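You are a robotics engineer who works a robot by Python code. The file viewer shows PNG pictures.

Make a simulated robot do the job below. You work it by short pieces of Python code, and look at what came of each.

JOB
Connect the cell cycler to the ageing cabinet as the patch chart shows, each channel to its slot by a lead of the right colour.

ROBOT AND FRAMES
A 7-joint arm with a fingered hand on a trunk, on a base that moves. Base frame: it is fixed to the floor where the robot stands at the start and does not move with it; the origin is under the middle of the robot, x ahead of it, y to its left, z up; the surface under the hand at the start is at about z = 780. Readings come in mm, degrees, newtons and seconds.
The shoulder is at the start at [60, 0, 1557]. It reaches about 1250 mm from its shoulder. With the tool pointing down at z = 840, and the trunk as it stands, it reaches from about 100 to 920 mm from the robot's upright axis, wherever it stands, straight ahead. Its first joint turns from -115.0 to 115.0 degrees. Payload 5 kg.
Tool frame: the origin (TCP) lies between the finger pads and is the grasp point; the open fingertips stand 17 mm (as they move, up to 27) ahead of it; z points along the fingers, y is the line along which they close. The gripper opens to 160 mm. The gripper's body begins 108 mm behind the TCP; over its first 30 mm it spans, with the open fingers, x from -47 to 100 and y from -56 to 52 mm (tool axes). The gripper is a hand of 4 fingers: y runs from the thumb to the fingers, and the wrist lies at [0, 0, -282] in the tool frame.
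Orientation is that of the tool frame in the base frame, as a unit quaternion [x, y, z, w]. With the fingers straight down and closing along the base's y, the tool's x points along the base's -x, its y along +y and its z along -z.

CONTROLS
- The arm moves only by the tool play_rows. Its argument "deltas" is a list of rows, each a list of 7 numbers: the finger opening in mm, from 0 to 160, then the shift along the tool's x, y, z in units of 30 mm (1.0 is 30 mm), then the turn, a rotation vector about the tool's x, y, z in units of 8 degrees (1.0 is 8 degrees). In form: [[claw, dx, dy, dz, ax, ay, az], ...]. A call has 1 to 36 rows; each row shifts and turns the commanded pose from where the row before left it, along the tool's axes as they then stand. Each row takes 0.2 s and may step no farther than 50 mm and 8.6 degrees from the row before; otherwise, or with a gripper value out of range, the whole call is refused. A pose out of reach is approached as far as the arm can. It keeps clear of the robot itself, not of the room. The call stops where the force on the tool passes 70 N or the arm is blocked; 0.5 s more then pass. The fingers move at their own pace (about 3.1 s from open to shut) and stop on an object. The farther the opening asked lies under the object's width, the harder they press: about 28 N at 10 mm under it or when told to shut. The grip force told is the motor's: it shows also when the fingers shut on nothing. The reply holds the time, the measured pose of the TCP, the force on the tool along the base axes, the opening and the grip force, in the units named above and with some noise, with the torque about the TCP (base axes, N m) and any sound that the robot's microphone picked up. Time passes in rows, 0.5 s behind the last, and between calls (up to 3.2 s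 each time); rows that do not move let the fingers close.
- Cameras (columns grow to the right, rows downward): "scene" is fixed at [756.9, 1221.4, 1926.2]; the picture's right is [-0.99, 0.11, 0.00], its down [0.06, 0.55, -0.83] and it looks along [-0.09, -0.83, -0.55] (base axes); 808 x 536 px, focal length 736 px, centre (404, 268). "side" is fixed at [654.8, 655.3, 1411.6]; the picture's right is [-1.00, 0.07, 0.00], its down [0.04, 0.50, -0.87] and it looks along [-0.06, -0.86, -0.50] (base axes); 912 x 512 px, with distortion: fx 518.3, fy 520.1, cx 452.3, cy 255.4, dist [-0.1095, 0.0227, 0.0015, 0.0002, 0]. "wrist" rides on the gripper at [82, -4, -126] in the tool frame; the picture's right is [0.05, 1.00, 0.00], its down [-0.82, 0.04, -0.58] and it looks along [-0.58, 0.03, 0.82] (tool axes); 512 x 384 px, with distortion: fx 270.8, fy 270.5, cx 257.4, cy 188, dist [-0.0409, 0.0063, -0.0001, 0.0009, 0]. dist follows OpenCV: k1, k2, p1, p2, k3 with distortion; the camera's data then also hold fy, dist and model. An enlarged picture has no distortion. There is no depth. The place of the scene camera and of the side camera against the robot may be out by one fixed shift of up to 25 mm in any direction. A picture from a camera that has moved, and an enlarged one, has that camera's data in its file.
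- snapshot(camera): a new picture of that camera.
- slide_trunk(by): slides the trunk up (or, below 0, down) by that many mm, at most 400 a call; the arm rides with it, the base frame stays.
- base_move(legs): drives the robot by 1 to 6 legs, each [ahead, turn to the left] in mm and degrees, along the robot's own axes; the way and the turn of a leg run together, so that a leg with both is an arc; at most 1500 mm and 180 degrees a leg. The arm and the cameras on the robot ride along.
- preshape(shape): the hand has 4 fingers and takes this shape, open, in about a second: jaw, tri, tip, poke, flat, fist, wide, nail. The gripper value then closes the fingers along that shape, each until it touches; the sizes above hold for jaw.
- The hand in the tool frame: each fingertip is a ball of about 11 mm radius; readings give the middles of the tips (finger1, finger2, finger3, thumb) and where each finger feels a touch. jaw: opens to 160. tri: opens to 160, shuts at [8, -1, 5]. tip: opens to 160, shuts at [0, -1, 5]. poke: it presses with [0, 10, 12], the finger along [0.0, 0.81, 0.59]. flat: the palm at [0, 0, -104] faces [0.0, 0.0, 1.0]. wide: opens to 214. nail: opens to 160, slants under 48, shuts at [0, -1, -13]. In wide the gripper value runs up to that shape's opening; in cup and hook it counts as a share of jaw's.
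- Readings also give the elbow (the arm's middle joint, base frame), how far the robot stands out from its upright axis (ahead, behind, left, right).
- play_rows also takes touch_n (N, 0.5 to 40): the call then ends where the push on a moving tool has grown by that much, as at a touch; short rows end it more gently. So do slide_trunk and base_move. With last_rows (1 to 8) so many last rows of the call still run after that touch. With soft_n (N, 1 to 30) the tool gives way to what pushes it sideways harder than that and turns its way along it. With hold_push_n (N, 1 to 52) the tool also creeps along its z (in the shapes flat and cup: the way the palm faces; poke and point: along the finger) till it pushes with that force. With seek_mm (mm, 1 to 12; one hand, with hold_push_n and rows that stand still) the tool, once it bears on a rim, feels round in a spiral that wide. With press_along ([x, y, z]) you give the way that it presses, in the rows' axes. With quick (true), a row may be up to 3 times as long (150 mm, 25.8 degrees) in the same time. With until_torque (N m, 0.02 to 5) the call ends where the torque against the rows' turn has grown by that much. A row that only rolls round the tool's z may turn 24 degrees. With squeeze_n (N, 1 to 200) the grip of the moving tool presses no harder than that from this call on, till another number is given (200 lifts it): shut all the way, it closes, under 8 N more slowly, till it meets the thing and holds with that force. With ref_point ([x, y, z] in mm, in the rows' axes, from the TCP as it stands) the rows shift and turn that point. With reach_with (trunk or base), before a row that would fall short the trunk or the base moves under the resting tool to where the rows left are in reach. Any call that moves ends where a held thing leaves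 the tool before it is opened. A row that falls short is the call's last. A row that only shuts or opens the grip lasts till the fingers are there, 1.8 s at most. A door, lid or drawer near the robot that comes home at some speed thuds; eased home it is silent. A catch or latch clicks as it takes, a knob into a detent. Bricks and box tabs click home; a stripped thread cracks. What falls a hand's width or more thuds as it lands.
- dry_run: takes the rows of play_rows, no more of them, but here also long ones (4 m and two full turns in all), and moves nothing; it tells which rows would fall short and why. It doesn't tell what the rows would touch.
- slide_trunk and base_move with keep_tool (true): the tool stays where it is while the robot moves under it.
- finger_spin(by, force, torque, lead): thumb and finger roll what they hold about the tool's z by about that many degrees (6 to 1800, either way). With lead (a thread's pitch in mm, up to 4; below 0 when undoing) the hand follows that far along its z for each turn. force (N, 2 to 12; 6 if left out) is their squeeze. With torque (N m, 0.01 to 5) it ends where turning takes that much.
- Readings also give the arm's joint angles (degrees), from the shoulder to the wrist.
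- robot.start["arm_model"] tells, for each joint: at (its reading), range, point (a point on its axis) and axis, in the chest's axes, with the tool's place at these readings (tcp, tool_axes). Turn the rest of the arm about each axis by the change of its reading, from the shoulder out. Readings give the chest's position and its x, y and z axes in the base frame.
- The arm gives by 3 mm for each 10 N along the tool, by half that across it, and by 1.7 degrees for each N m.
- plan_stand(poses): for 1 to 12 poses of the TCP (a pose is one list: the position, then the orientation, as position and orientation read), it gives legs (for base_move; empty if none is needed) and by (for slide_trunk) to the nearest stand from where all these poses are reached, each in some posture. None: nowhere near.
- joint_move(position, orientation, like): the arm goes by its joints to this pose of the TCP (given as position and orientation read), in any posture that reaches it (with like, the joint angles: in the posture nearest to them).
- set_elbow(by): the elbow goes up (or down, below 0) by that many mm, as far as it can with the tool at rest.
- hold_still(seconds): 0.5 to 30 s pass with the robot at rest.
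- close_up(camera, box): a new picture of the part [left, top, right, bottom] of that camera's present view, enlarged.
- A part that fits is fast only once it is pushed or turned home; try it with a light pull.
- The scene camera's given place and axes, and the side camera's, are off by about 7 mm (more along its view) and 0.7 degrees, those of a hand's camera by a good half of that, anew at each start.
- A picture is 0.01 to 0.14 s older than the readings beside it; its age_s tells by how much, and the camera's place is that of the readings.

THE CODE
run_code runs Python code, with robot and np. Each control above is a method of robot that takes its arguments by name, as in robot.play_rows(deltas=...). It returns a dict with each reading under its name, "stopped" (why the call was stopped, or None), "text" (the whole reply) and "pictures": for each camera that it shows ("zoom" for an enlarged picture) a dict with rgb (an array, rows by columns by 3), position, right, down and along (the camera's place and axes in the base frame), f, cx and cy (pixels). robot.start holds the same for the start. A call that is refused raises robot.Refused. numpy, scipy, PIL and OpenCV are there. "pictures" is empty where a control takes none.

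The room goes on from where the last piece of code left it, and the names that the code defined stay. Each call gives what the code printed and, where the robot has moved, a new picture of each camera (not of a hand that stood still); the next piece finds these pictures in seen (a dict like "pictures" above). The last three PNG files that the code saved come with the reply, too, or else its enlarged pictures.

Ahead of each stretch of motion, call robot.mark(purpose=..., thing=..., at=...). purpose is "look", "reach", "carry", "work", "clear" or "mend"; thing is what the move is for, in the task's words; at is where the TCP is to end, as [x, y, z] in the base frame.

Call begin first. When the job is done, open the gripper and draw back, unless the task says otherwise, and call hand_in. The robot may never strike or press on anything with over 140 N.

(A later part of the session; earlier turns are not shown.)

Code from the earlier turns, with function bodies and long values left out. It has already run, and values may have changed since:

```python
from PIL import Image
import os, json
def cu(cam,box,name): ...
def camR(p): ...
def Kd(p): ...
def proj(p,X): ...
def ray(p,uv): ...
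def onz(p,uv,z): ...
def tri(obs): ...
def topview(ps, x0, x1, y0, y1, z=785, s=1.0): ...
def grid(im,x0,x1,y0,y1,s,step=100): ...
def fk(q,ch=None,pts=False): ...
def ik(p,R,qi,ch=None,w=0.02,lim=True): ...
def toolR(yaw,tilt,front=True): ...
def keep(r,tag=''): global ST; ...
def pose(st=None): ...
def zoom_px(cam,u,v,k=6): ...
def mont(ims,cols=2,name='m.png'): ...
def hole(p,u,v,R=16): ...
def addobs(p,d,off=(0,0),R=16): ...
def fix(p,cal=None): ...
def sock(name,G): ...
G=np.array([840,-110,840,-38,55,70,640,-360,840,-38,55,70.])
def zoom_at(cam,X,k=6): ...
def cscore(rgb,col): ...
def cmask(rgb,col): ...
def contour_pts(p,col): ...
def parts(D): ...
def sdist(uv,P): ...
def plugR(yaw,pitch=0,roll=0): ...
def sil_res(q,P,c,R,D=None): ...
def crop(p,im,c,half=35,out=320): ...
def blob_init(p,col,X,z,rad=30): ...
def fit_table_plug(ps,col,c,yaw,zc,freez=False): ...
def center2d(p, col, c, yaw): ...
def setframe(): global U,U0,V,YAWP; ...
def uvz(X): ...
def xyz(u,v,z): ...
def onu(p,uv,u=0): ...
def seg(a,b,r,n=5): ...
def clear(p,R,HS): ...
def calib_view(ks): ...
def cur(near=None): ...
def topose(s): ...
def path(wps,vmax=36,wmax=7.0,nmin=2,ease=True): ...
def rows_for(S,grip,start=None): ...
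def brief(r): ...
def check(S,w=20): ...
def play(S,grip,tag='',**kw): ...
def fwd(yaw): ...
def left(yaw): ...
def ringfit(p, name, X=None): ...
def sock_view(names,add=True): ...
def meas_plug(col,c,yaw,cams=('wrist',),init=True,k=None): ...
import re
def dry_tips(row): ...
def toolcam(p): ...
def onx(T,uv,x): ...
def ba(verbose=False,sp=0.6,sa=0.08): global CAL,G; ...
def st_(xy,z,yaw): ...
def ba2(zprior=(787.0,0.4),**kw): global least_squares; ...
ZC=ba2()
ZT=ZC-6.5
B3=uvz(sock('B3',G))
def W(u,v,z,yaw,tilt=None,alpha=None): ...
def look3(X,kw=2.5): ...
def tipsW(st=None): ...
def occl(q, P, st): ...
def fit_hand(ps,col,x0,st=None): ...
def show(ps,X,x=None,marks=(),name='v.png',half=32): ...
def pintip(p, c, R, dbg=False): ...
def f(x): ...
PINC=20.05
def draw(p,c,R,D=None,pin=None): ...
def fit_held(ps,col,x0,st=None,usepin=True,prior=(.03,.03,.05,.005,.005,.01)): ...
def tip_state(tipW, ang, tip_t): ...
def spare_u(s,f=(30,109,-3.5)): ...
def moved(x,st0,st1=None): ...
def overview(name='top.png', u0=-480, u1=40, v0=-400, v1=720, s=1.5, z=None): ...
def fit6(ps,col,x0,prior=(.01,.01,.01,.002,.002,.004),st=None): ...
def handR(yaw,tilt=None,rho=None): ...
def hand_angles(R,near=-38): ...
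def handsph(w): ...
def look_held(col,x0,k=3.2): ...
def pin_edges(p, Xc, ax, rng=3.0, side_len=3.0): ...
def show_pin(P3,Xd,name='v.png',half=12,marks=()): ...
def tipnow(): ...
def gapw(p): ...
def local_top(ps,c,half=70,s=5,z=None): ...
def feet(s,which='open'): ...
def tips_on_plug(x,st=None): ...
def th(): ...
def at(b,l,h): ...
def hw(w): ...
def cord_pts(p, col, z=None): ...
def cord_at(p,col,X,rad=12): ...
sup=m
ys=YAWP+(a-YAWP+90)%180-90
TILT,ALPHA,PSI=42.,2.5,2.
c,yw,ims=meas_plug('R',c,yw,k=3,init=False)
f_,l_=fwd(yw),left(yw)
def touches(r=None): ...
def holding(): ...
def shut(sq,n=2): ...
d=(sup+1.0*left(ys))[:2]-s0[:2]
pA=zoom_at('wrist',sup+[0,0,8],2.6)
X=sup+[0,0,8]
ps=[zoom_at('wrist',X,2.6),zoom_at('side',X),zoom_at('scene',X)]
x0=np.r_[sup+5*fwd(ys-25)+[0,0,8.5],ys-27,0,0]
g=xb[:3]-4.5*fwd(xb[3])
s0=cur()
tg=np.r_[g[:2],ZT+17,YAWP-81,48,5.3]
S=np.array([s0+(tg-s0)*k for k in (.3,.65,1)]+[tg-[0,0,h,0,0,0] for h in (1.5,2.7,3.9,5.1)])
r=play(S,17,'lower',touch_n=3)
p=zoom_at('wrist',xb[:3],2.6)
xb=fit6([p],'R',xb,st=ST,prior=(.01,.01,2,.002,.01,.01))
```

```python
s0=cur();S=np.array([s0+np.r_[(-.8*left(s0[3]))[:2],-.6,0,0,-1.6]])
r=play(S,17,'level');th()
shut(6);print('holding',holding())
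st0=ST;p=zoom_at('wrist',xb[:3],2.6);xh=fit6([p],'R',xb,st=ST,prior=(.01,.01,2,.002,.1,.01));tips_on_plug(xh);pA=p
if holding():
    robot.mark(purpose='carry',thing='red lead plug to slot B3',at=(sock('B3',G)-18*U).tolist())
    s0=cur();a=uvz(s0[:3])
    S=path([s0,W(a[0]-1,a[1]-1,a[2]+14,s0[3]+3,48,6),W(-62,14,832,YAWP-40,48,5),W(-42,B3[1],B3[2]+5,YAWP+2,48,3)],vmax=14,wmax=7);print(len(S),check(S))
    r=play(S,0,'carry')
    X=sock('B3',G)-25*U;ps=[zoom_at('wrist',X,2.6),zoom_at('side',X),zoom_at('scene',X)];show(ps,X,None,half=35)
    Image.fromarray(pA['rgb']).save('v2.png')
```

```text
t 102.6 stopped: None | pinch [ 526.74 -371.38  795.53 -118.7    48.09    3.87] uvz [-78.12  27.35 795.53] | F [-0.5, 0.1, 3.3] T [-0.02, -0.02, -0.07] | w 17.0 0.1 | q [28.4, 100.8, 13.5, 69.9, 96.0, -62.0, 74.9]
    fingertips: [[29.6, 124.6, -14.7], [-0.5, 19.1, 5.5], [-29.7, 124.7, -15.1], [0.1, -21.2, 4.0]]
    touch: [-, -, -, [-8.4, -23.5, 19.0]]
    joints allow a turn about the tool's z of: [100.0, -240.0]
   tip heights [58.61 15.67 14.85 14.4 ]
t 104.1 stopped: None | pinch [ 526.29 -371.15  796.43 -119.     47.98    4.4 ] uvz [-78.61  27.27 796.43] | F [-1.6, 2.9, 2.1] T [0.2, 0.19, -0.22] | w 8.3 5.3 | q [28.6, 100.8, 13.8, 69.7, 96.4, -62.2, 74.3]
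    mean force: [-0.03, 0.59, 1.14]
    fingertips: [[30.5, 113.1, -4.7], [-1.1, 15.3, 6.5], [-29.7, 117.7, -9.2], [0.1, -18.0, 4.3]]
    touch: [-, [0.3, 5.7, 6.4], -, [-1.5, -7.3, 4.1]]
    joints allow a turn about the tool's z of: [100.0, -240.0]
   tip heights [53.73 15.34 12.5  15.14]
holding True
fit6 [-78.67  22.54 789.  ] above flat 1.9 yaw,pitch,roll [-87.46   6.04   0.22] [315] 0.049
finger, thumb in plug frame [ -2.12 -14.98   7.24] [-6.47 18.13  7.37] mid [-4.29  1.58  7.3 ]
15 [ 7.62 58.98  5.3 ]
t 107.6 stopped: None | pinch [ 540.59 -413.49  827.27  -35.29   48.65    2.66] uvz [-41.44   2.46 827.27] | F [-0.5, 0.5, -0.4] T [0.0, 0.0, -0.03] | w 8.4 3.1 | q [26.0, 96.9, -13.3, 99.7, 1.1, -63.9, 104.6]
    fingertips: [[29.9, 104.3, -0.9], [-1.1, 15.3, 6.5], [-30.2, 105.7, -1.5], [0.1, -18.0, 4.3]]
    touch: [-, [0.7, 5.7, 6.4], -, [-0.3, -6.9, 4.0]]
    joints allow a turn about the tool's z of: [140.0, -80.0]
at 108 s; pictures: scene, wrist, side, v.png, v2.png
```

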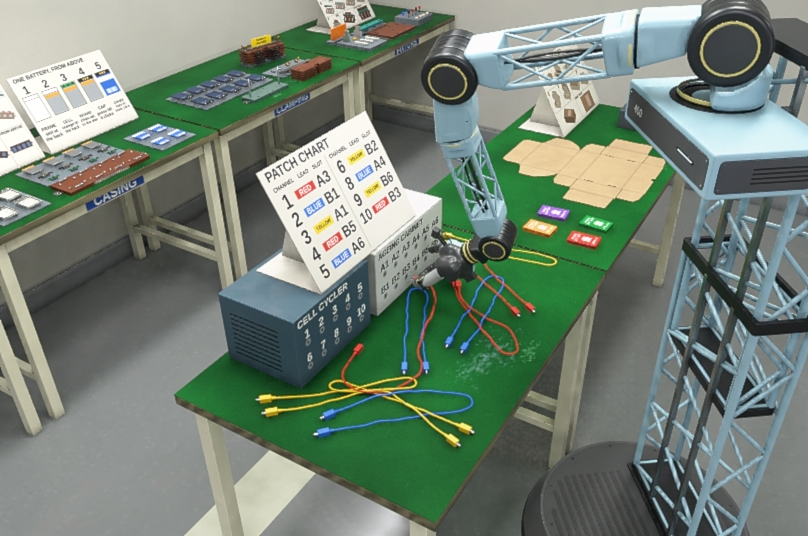

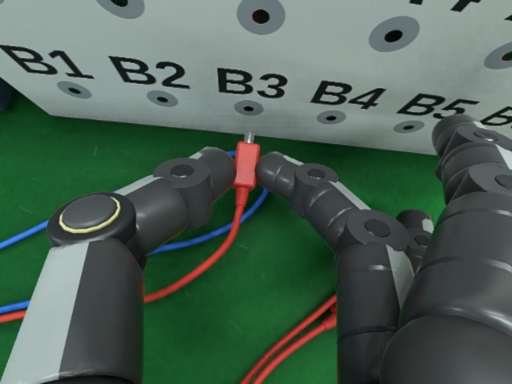

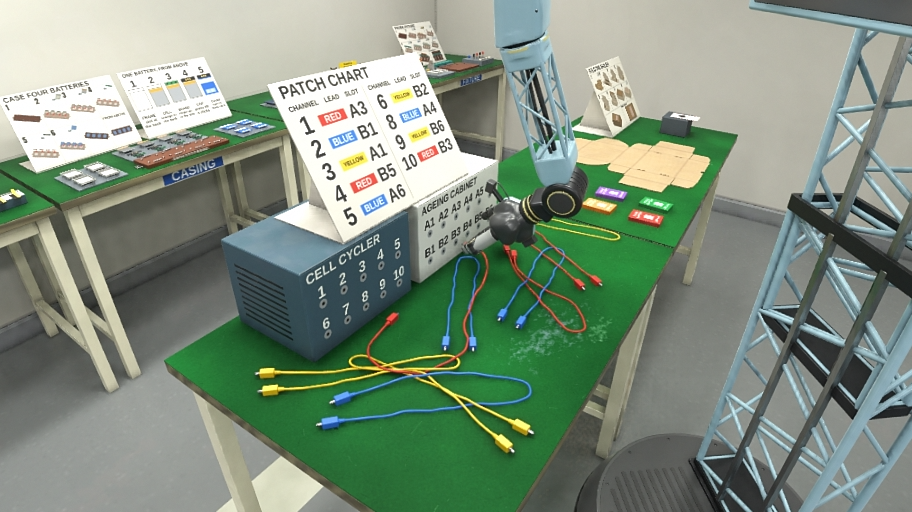

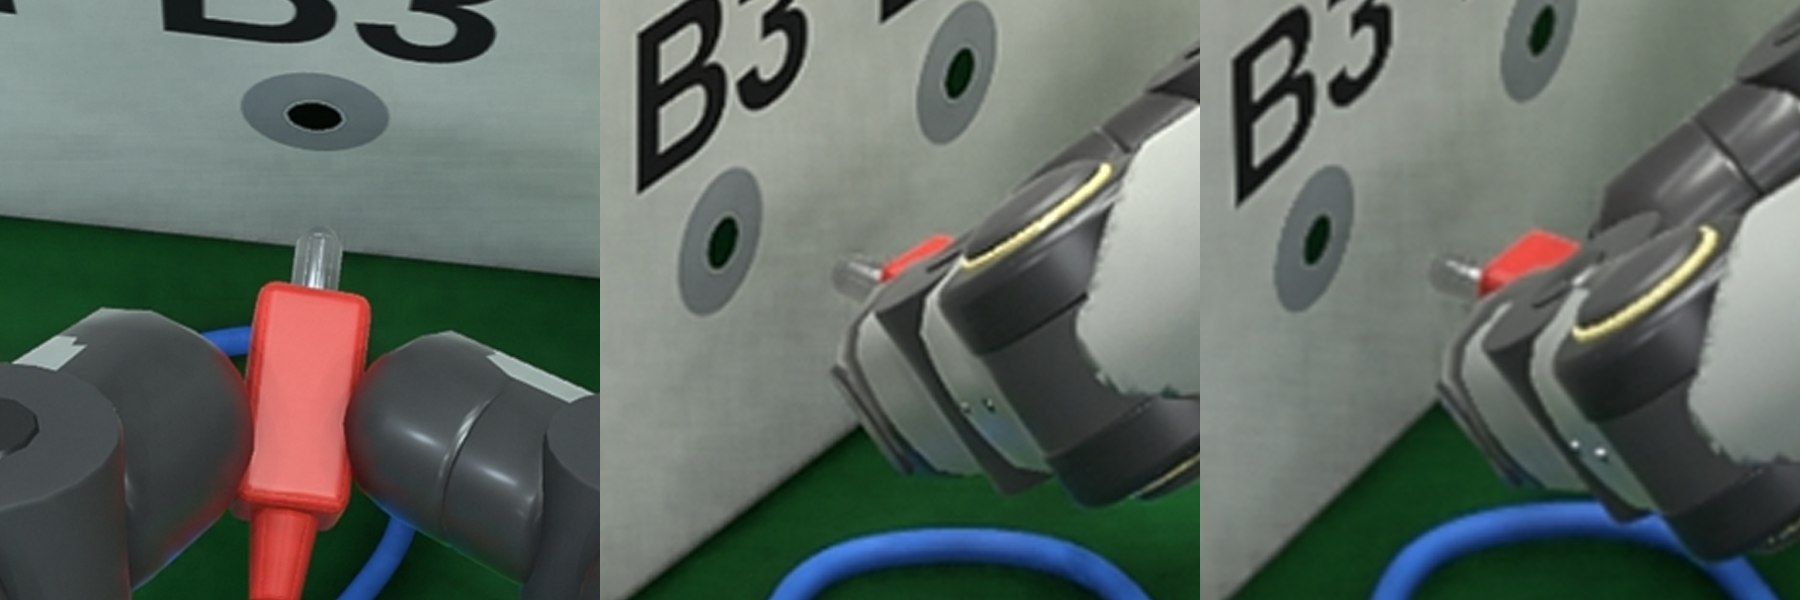

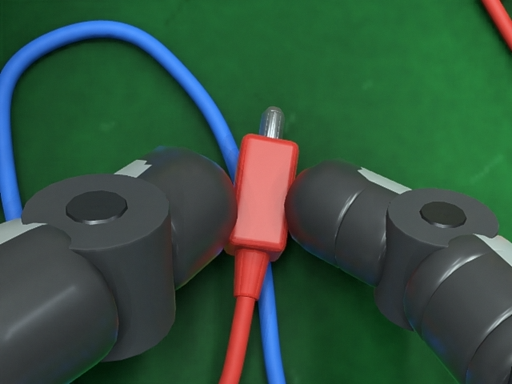

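```python
def hole3(name):
    X0=sock(name,G);obs=[]
    for cam in ('wrist','side','scene'):
        p=zoom_at(cam,X0,5 if cam=='wrist' else 6)
        if cam=='wrist':
            uv,Xs,r_,e,im=ringfit(p,name);ok=e<.15 and 3<r_<3.6
        else:
            uv=proj(fix(p),X0)[0];ok=True      # the fixed cameras were fitted on these very holes
        if ok: obs.append((fix(p),uv))
        if cam=='wrist': Xw=Xs if ok else None
    return Xw
def measure_pin(name,col,x0,guess=None):
    ps=[zoom_at('wrist',x0[:3]+4*fwd(x0[3]),3.2),zoom_at('side',x0[:3]),zoom_at('scene',x0[:3])]
    x,n,m=fit_hand(ps[:1],col,x0) if False else (fit6(ps,col,x0,st=ST,prior=(.02,.02,.1,.003,.01,.01)),0,0)
    R=plugR(*x[3:]);Xc=x[:3]+R[:,0]*PINC if guess is None else guess
    P3=[zoom_at('wrist',Xc,5)]+ps[1:]
    uvw,sw=pin_edges(P3[0],Xc,R[:,0],2.5,3)
    # search along the wrist ray for the best edge score in the fixed cameras
    q=fix(P3[0]);rr=ray(q,uvw)[0];t0=(Xc-q['position'])@rr;best=[]
    for dt in np.arange(-6,6.1,1.):
        Xt=q['position']+rr*(t0+dt);d=[pin_edges(p,Xt,R[:,0],.7,1.5) for p in P3[1:]];best.append((d[0][1]+d[1][1],dt,d))
    sc,dt,d=max(best,key=lambda b:b[0])
    Xw=hole3(name);off=np.zeros(3)
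    if Xw is not None:
        off=Xw-sock(name,G);rh=Xw-q['position'];rh/=np.linalg.norm(rh);off=off-rh*(off@rh)   # pose error of this wrist view
    q2=dict(q,position=q['position']-off)
    Xp,e=tri([(q2,uvw)]+[(fix(p),d_[0]) for p,d_ in zip(P3[1:],d)])
    print('pin centre - hole',uvz(Xp)-uvz(sock(name,G)),'ray misses',np.round(e,2),'scores',round(sw,2),[round(d_[1],2) for d_ in d],'dt',dt,'view offset',uvz(off)-uvz(off*0))
    P3[0]=dict(P3[0],position=P3[0]['position']-off)
    show_pin(P3,Xp,half=17)
    return x,Xp
x1,Xp=measure_pin('B3','R',moved(xh,st0))
print('axis from body centre to pin',np.degrees(np.arctan2(*(uvz(Xp)-uvz(x1[:3]))[[1,0]])),np.degrees(np.arcsin((Xp-x1[:3])[2]/np.linalg.norm(Xp-x1[:3]))),np.linalg.norm(Xp-x1[:3]));tips_on_plug(x1)
```

```text
fit6 [-37.65   3.47 821.45] above flat 34.4 yaw,pitch,roll [-2.5   9.    1.72] [388, 28, 37] 0.106
pin centre - hole [-17.45  -2.17  -0.88] ray misses [0.73 0.12 0.77] scores 0.86 [0.48, 0.45] dt 2.0 view offset [-0.98  0.09 -0.56]
axis from body centre to pin -3.505417672652951 0.14680229347263246 20.271531349110568
finger, thumb in plug frame [ -1.42 -16.3    5.62] [-4.91 16.91  5.99] mid [-3.16  0.31  5.81]
at 108 s; pictures: v.png
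```

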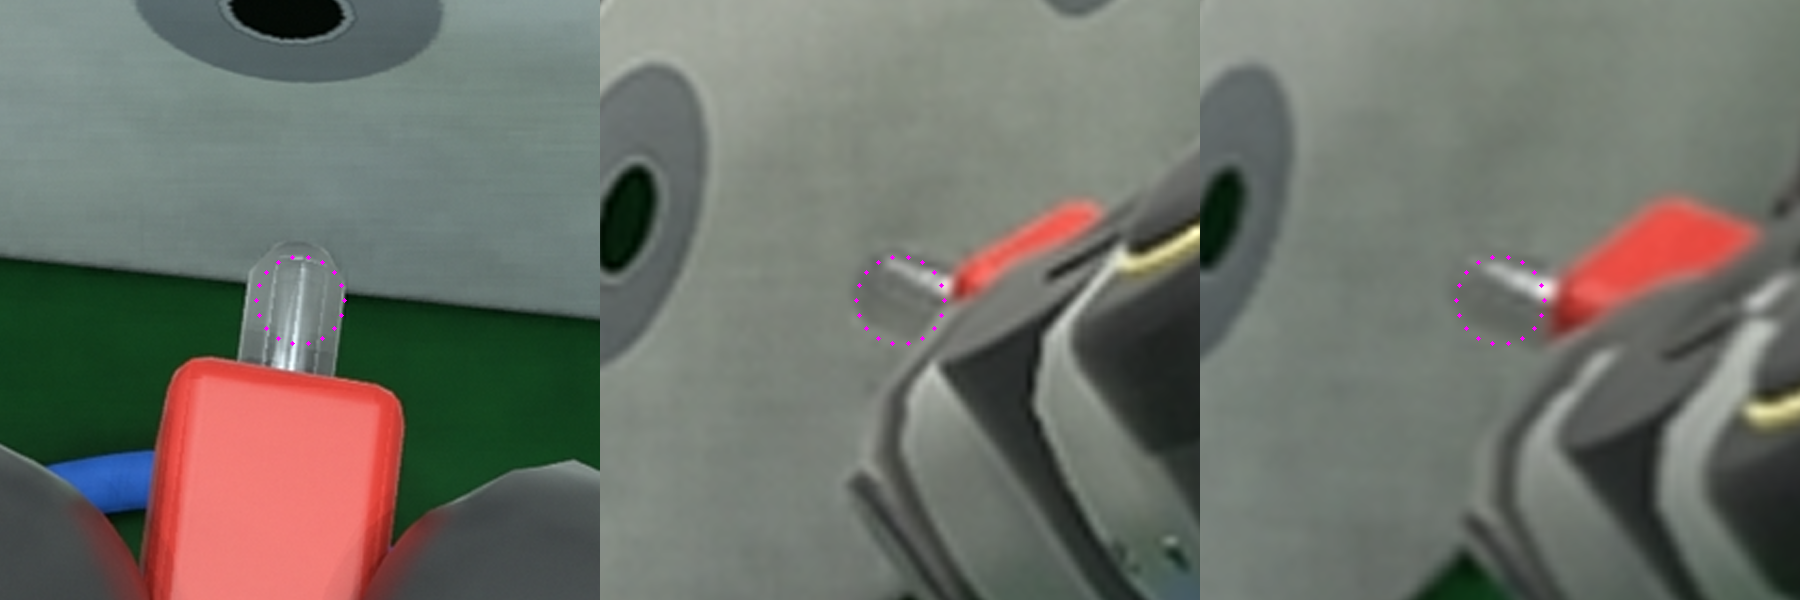

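```python
HB=uvz(sock('B3',G))
tp,tR=pose();tip_t=tR.T@(Xp+2.6*U-tp);st0=ST
s0=cur();ang=np.array([YAWP-1,s0[4],s0[5]])
S=np.array([tip_state(xyz(*(HB+[u,dv,0])),s0[3:]+(ang-s0[3:])*k,tip_t) for u,dv,k in ((-10,-.8,.5),(-5,0,1),(-2.5,0,1))])
r=play(S,0,'mouth');print('tip by kinematics',uvz(tipnow())-HB)
x1,Xp=measure_pin('B3','R',moved(x1,st0),guess=tipnow()-2.6*U)
```

```text
t 108.7 stopped: None | pinch [ 553.61 -417.68  827.15  -39.02   48.32    2.85] uvz [-28.58   7.09 827.15] | F [0.1, -0.6, 0.0] T [0.01, -0.02, -0.03] | w 8.4 3.3 | q [25.7, 96.0, -11.9, 98.5, 5.1, -60.6, 103.8]
    fingertips: [[30.0, 108.7, -3.8], [-1.1, 15.3, 6.5], [-30.1, 110.0, -3.6], [0.1, -18.0, 4.3]]
    touch: [-, [0.8, 6.1, 7.5], -, [-1.5, -6.7, 4.0]]
    joints allow a turn about the tool's z of: [140.0, -80.0]
tip by kinematics [-2.09  0.69 -1.15]
fit6 [-24.79   7.2  822.51] above flat 35.4 yaw,pitch,roll [-5.48  7.21  1.2 ] [377, 5, 44] 0.08
pin centre - hole [-4.03  0.16  0.62] ray misses [0.15 0.07 0.14] scores 0.93 [0.56, 0.54] dt -2.0 view offset [-0.7   0.78 -0.38]
at 109 s; pictures: scene, wrist, side, v.png
```

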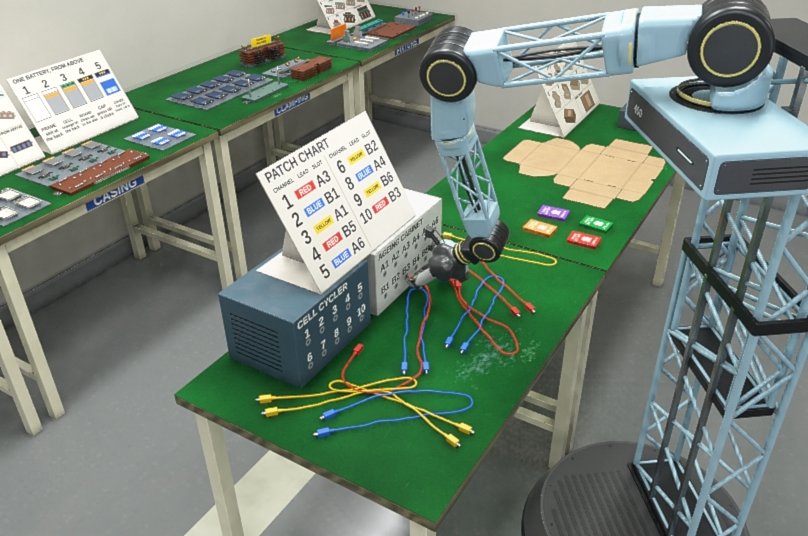

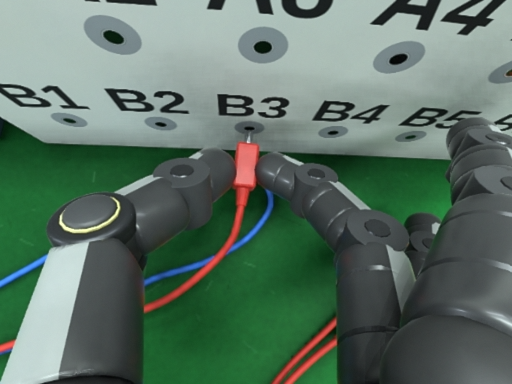

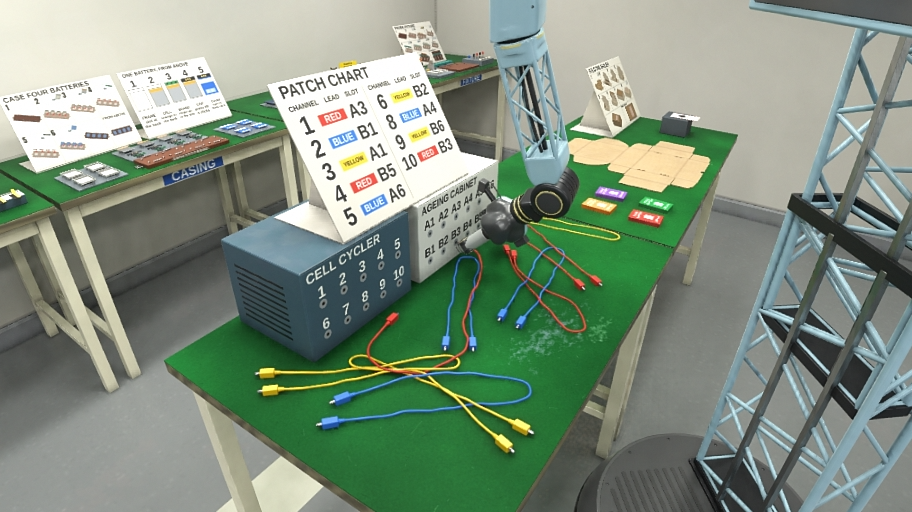

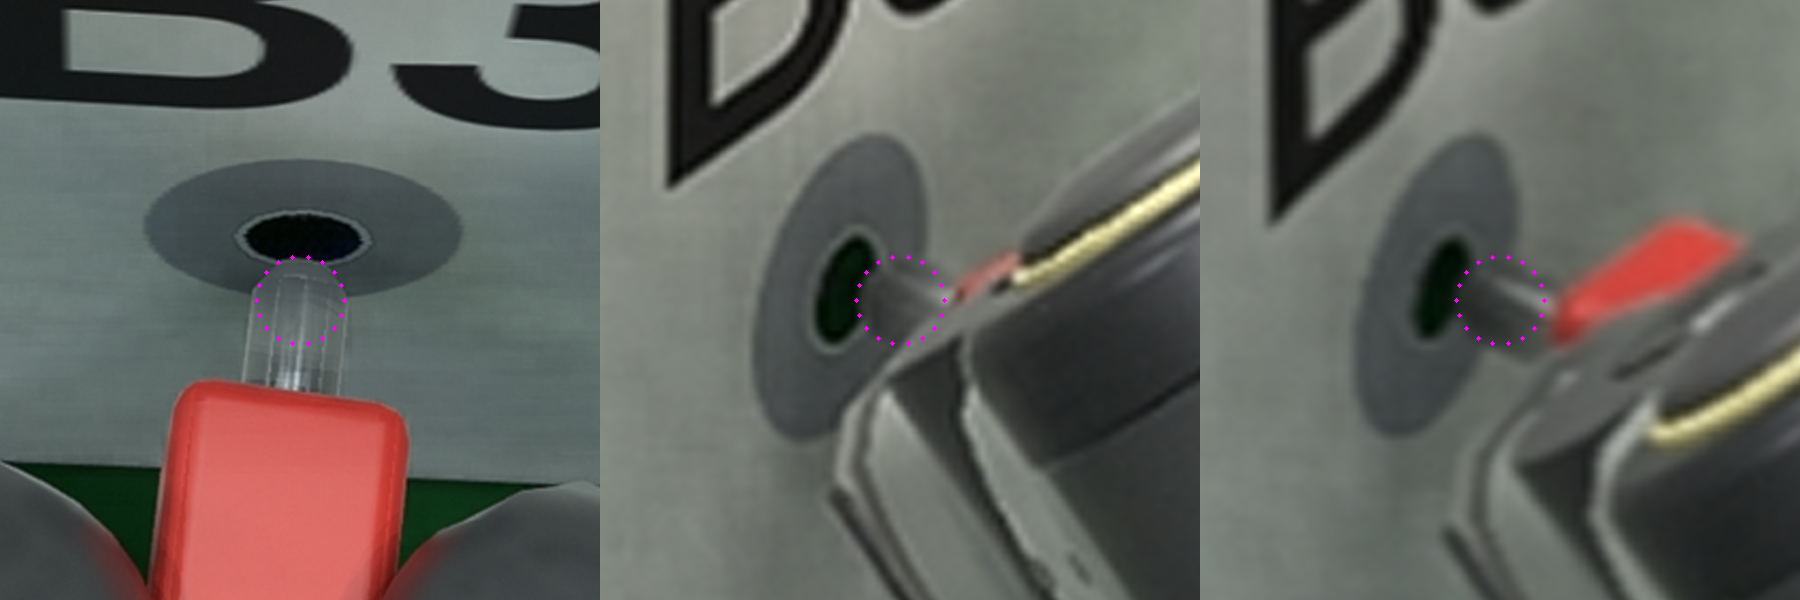

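```python
import inspect
print(YAWP,TILT,ALPHA,PSI,PINC,ZC,ZT,G)
overview()
```

```text
-37.61872785828826 42.0 2.5 2.0 20.05 787.080951687016 780.580951687016 [ 833.19 -101.63  822.48  -37.61   52.06   67.98  638.22 -354.76  822.38  -37.62   52.09   68.04]
at 109 s; pictures: top.png
```

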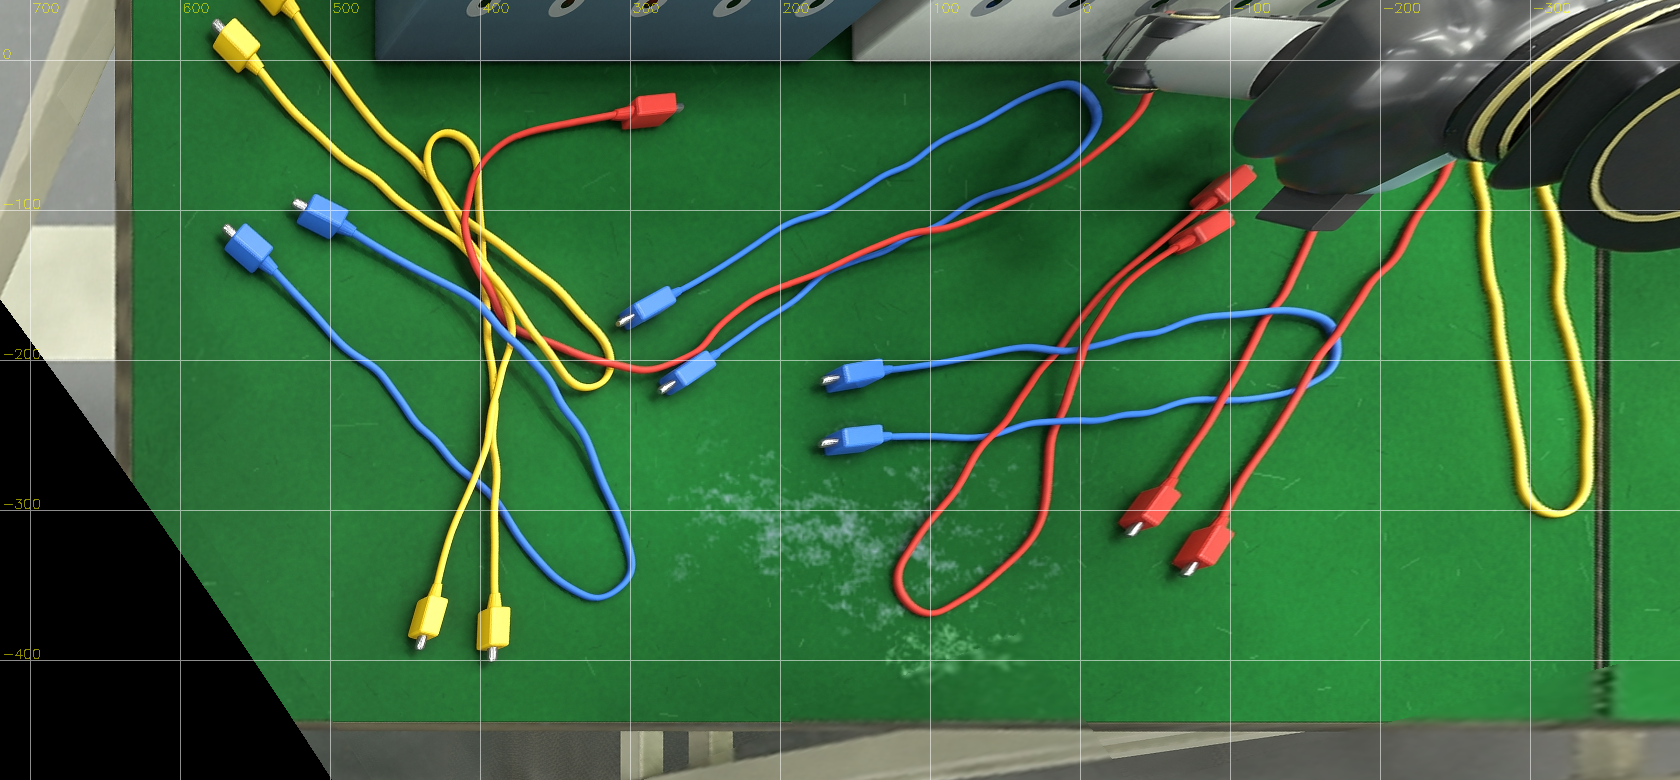

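```python
x1,Xp=measure_pin('B3','R',x1,Xp)
ims=[robot.snapshot(camera=c)['pictures'][c]['rgb'] for c in ('wrist','side')]
mont(ims,2,'m.png')
```

```text
fit6 [-24.87   7.16 822.51] above flat 35.4 yaw,pitch,roll [-5.25  7.28  1.14] [377, 5, 44] 0.084
pin centre - hole [-4.14  0.21  0.77] ray misses [0.19 0.12 0.08] scores 0.96 [0.53, 0.55] dt -1.0 view offset [-0.7   0.77 -0.38]
at 109 s; pictures: v.png, m.png
```

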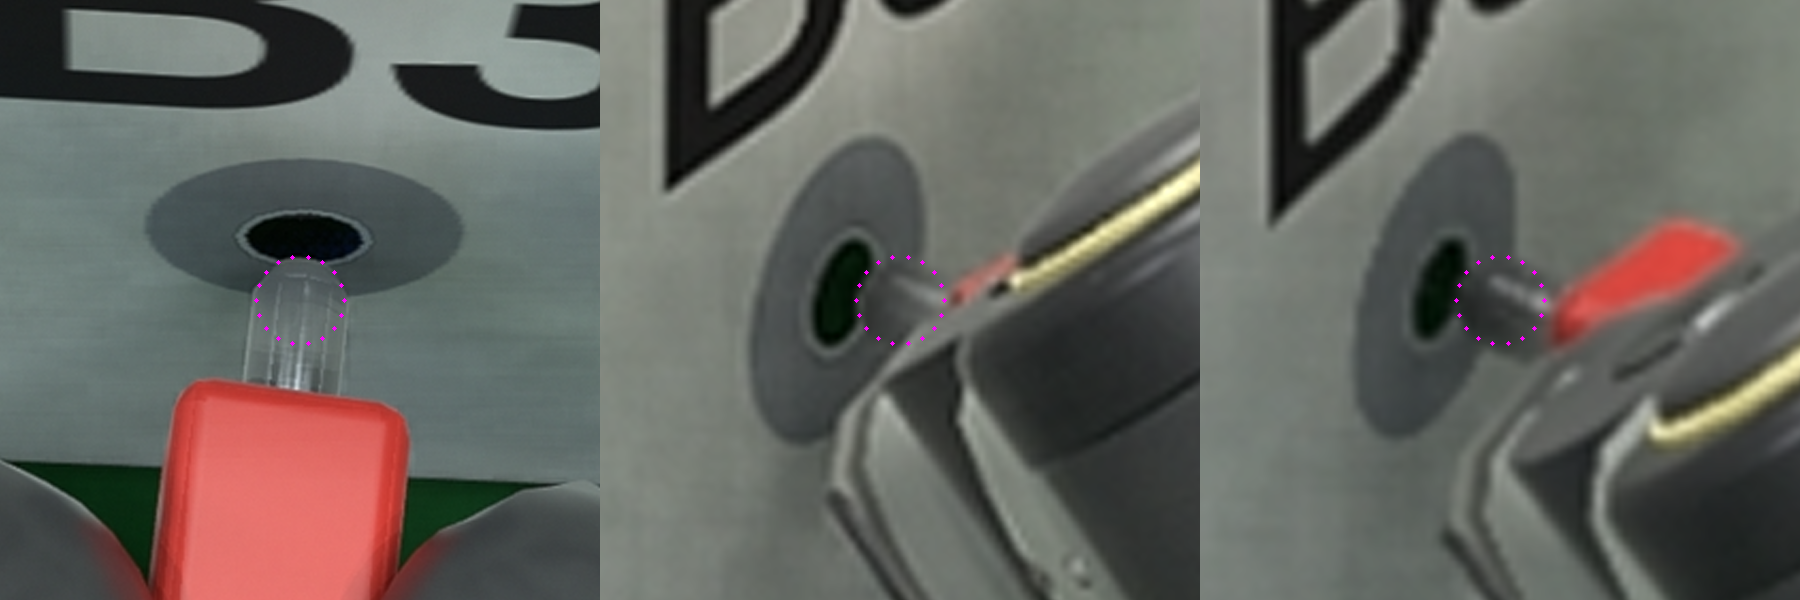

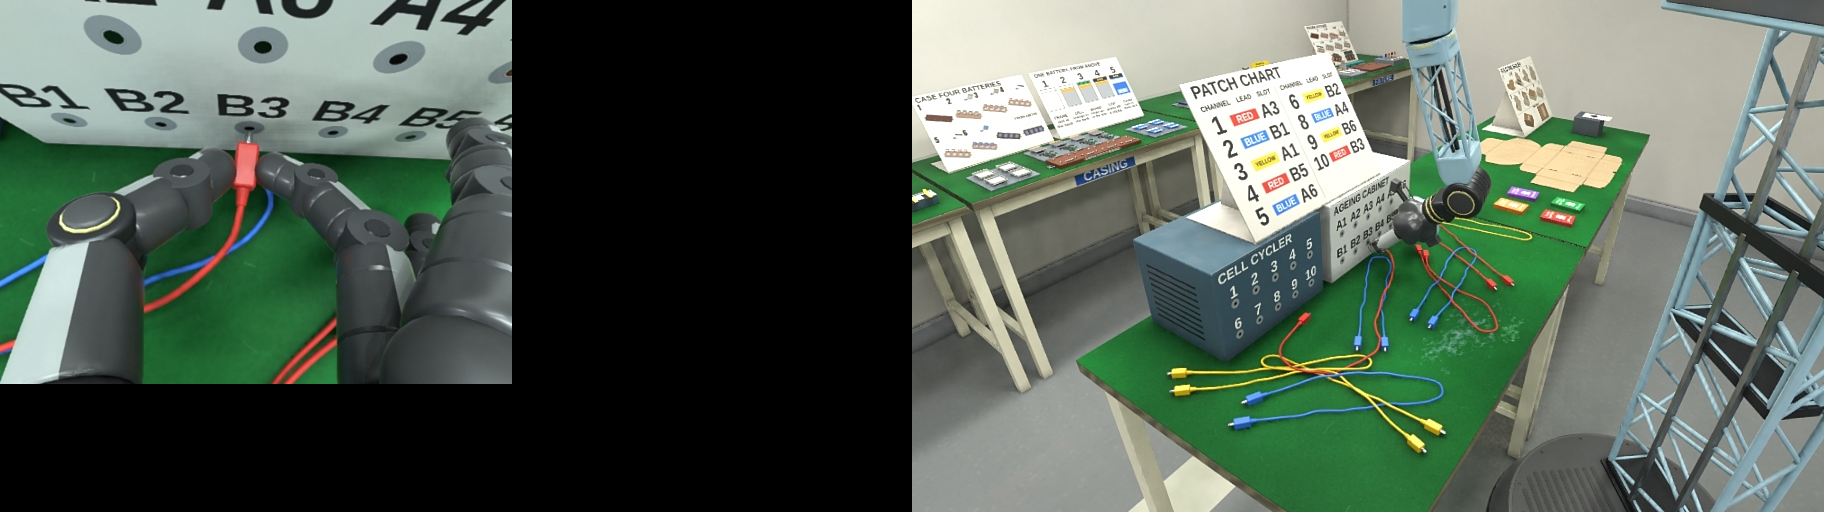

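```python
tp,tR=pose();tip_t=tR.T@(Xp+2.6*U-tp)
c=cur();print(c,uvz(c[:3]),spare_u(c))
H3=sock('B3',G)
s1=tip_state(H3+U*0.0+[0,0,0.1],c[3:],tip_t);s2=tip_state(H3+U*5+[0,0,0.2],c[3:]+[0,0,0],tip_t)
print(uvz(s2[:3]),spare_u(s2))
robot.mark(purpose='work',thing='red lead plug into slot B3',at=topose(s2)[0].tolist())
S=np.array([s1,s1+(s2-s1)*.33,s1+(s2-s1)*.67,s2])
st0=ST
r=play(S,0,'feed',touch_n=4,squeeze_n=8)
x1=moved(x1,st0)
ps=[zoom_at('wrist',H3-10*U,3.2),zoom_at('side',H3),zoom_at('scene',H3)]
x1=fit6(ps,'R',x1,st=ST,prior=(.02,.02,.1,.003,.01,.01));show(ps,H3-10*U,x1,half=25)
```

```text
[ 553.61 -417.68  827.15  -39.02   48.32    2.85] [-28.58   7.09 827.15] -6.259241542203426
[-22.04   6.88 826.58] 0.2758302157590151
t 110.4 stopped: None | pinch [ 557.8  -420.77  828.74  -39.     48.17    2.9 ] uvz [-23.37   7.19 828.74] | F [-3.2, 2.1, 0.6] T [0.03, -0.02, -0.06] | w 8.7 7.4 | q [25.8, 95.9, -11.9, 98.0, 5.0, -59.9, 103.8]
    fingertips: [[29.9, 104.1, -0.1], [-0.5, 14.9, 6.3], [-29.2, 103.8, -0.1], [-0.4, -16.9, 4.3]]
    touch: [-, [1.4, 5.8, 6.1], -, [-1.5, -7.4, 4.6]]
    joints allow a turn about the tool's z of: [140.0, -80.0]
fit6 [-19.37   6.9  822.32] above flat 35.2 yaw,pitch,roll [-5.38  5.86  0.62] [363, 0, 32] 0.088
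at 110 s; pictures: scene, wrist, side, v.png
```

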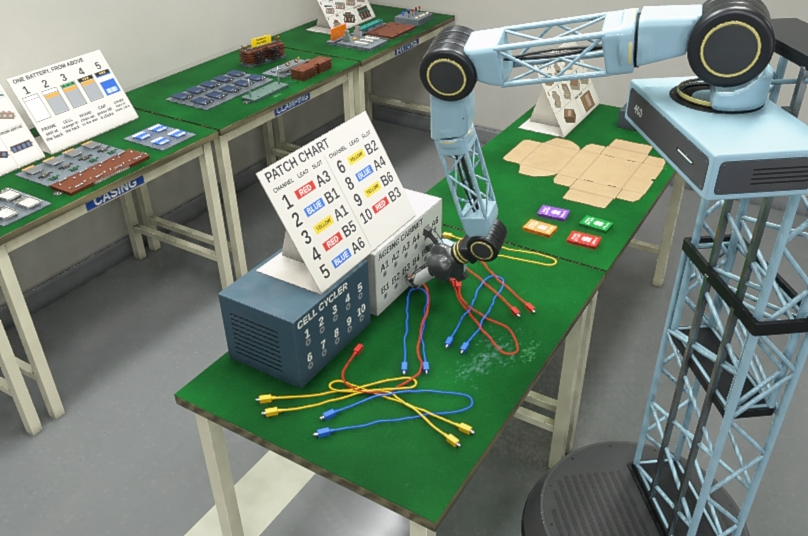

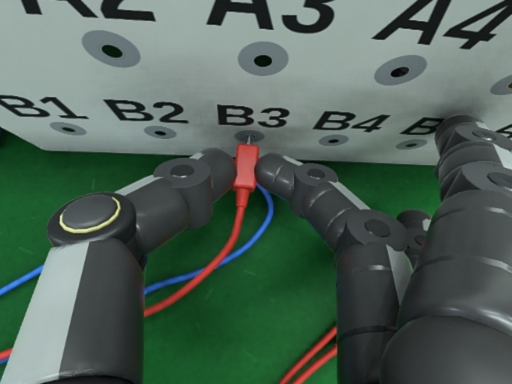

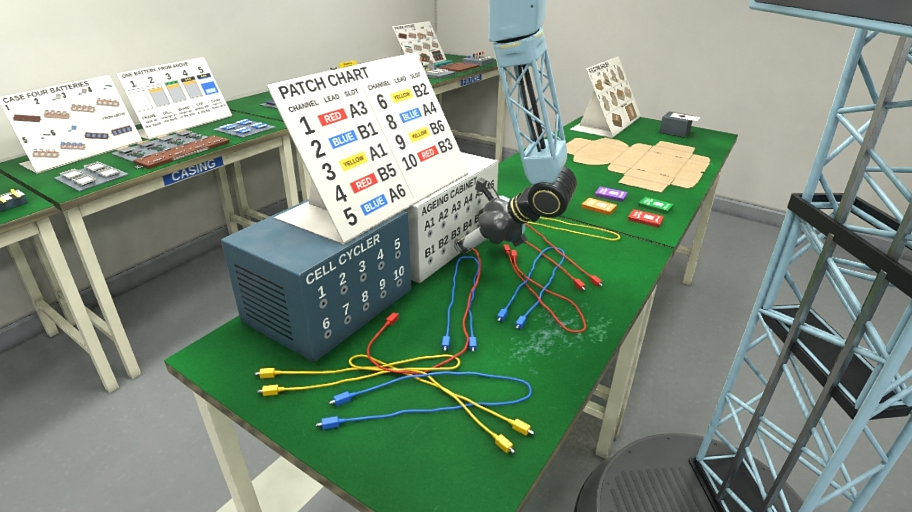

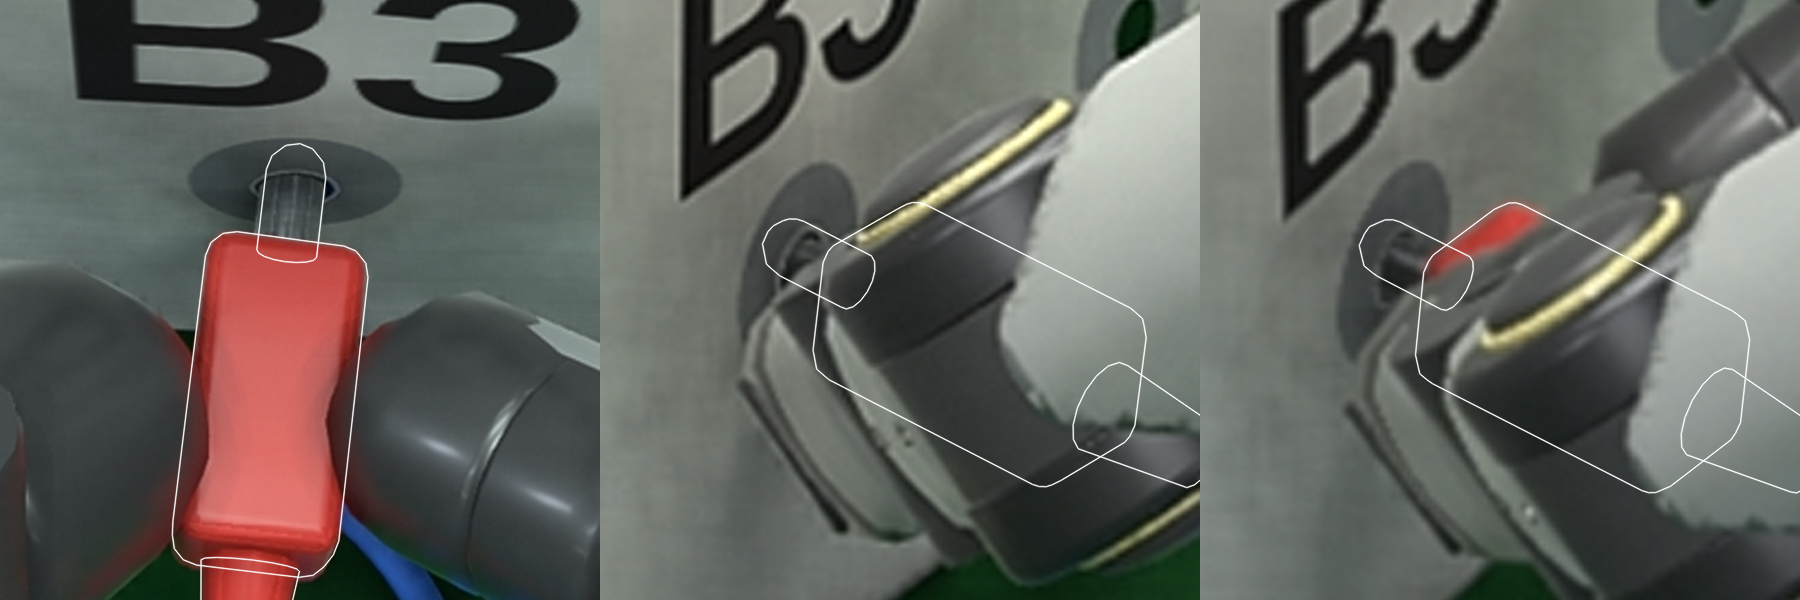

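```python
c=cur();s2=c.copy();s2[:3]+=U*8-V*1.9+[0,0,-1.2]
S=np.array([c+(s2-c)*t for t in (.25,.5,.75,1)]);S[:,:3]+=np.outer([.25,.35,.2,0],-V*1.9)
st0=ST
r=play(S,0,'feed',touch_n=12,squeeze_n=10);print(r['text'][-400:])
x1=moved(x1,st0)
ps=[zoom_at('wrist',H3-10*U,3.2),zoom_at('side',H3),zoom_at('scene',H3)]
x1=fit6(ps,'R',x1,st=ST,prior=(.02,.02,.1,.003,.01,.01));show(ps,H3-10*U,x1,half=25)
```

```text
t 111.9 stopped: stopped in row 4: the force on the tool changed by as much as was asked; the commanded pose now lies on the row's line, as far along as the tool got | pinch [ 557.48 -423.16  828.29  -39.95   48.88    3.18] uvz [-22.16   5.11 828.29] | F [-2.6, 3.6, 0.4] T [-0.15, -0.05, -0.47] | w 8.5 10.4 | q [25.8, 96.0, -11.6, 97.7, 6.5, -59.9, 103.3]
    fingertips: [[29.8, 98.6, 3.0], [0.3, 14.9, 7.2], [-30.1, 96.7, 4.1], [-0.5, -16.1, 3.9]]
    touch: [[35.8, 103.3, 9.4], [1.0, 7.6, 6.5], -, [-1.0, -5.5, 4.4]]
    joints allow a turn about the tool's z of: [140.0, -80.0]
-80.0]
trunk travel left (down, up): [-915.0, 75.0]
robot x, y, heading: [2.3, 1.4, -0.0]
stands out: [588.0, 310.0, 350.0, 528.0]
chest position: [0.2, -0.7, 1560.2]
chest axes: [[1.0, -0.0001, 0.0002], [0.0001, 1.0, -0.0002], [-0.0002, 0.0002, 1.0]]
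stopped in row 4: the force on the tool changed by as much as was asked; the commanded pose now lies on the row's line, as far along as the tool got
fit6 [-17.88   5.49 822.23] above flat 35.1 yaw,pitch,roll [-1.09  4.57 -0.61] [350, 0, 33] 0.076
at 112 s; pictures: scene, wrist, side, v.png
```

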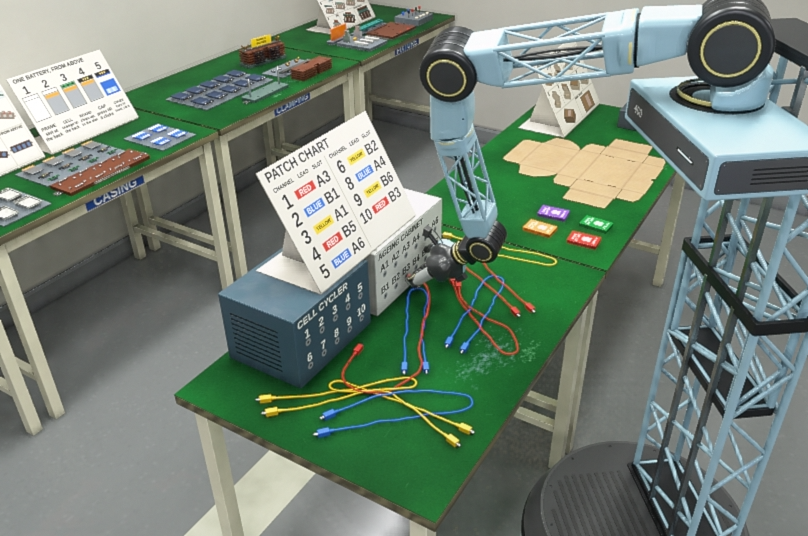

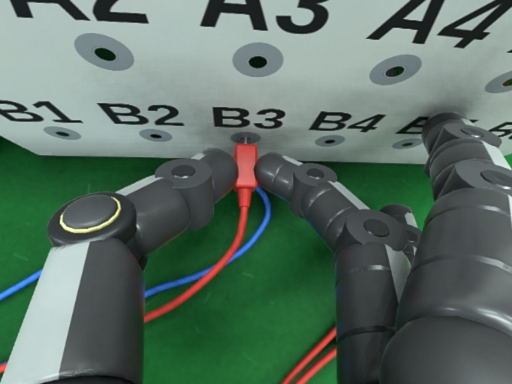

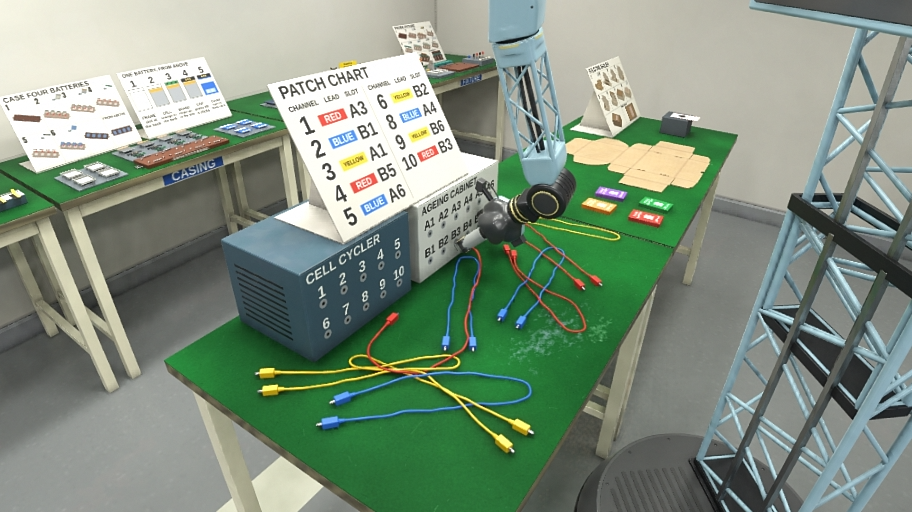

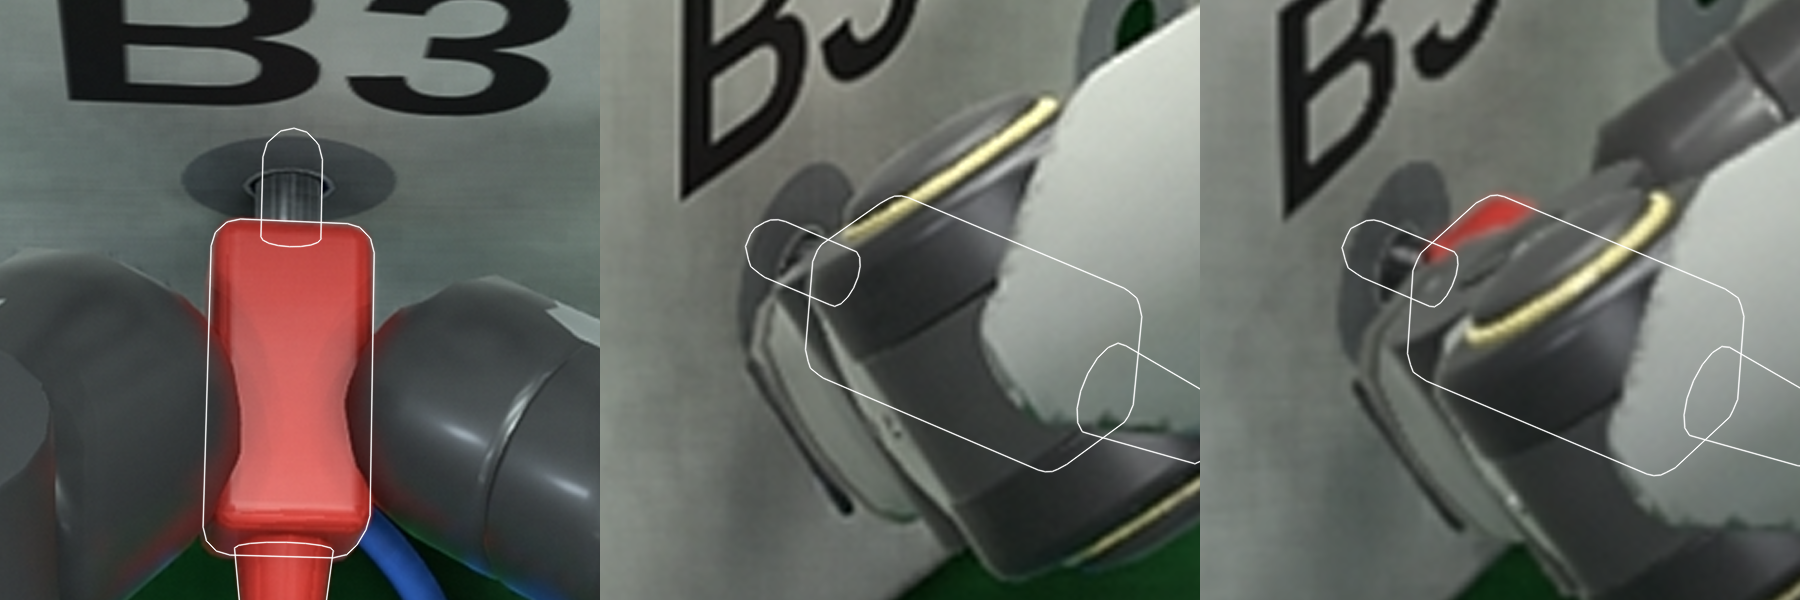

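```python
c=cur();s1=c.copy();s1[3]-=3;s1[4]+=4;s1[:3]+=U*1+[0,0,-.3]
s2=c.copy();s2[3]-=4.5;s2[4]+=7;s2[:3]+=U*9+[0,0,-.6]
print(spare_u(c,(30,98,3)),spare_u(s1,(30,98,3)),spare_u(s2,(30,98,3)),check([s2]))
S=np.array([s1,s1+(s2-s1)*.33,s1+(s2-s1)*.67,s2]);S[1:,3:]=s2[3:]
st0=ST
r=play(S,0,'push',touch_n=22,squeeze_n=12);print(r['text'][-300:])
x1[:3]+=U*4
ps=[zoom_at('wrist',H3-10*U,3.2),zoom_at('side',H3),zoom_at('scene',H3)]
x1=fit6(ps,'R',x1,st=ST,prior=(.02,.02,.1,.003,.01,.01));show(ps,H3-10*U,x1,half=25)
```

```text
3.469027915025549 -2.343660173204512 1.7713644801714281 [-3.29 72.51 27.94]
t 113.2 stopped: None | pinch [ 561.61 -425.54  827.05  -43.32   55.42    2.84] uvz [-17.43   5.74 827.05] | F [-7.1, 7.2, 1.8] T [0.0, 0.04, -0.09] | w 9.6 12.1 | q [25.5, 99.0, -10.2, 95.4, 12.3, -66.6, 102.3]
    fingertips: [[29.7, 94.8, 4.0], [-0.2, 13.8, 5.7], [-30.3, 94.1, 3.5], [-0.5, -16.1, 3.9]]
    touch: [[35.8, 93.9, 11.9], [0.0, 7.0, 5.5], -, [-0.1, -5.9, 4.3]]
    joints allow a turn about the tool's z of: [120.0, -80.0]
    heard: snap
llow a turn about the tool's z of: [120.0, -80.0]
trunk travel left (down, up): [-915.0, 75.0]
robot x, y, heading: [2.1, 1.4, -0.0]
stands out: [594.0, 310.0, 350.0, 523.0]
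chest position: [-0.0, -0.8, 1560.3]
chest axes: [[1.0, 0.0, 0.0002], [0.0, 1.0, -0.0002], [-0.0002, 0.0002, 1.0]]
heard: snap
fit6 [-15.14   5.47 821.14] above flat 34.1 yaw,pitch,roll [-2.24  9.96 -1.23] [336, 0, 18] 0.082
at 113 s; pictures: scene, wrist, side, v.png
```

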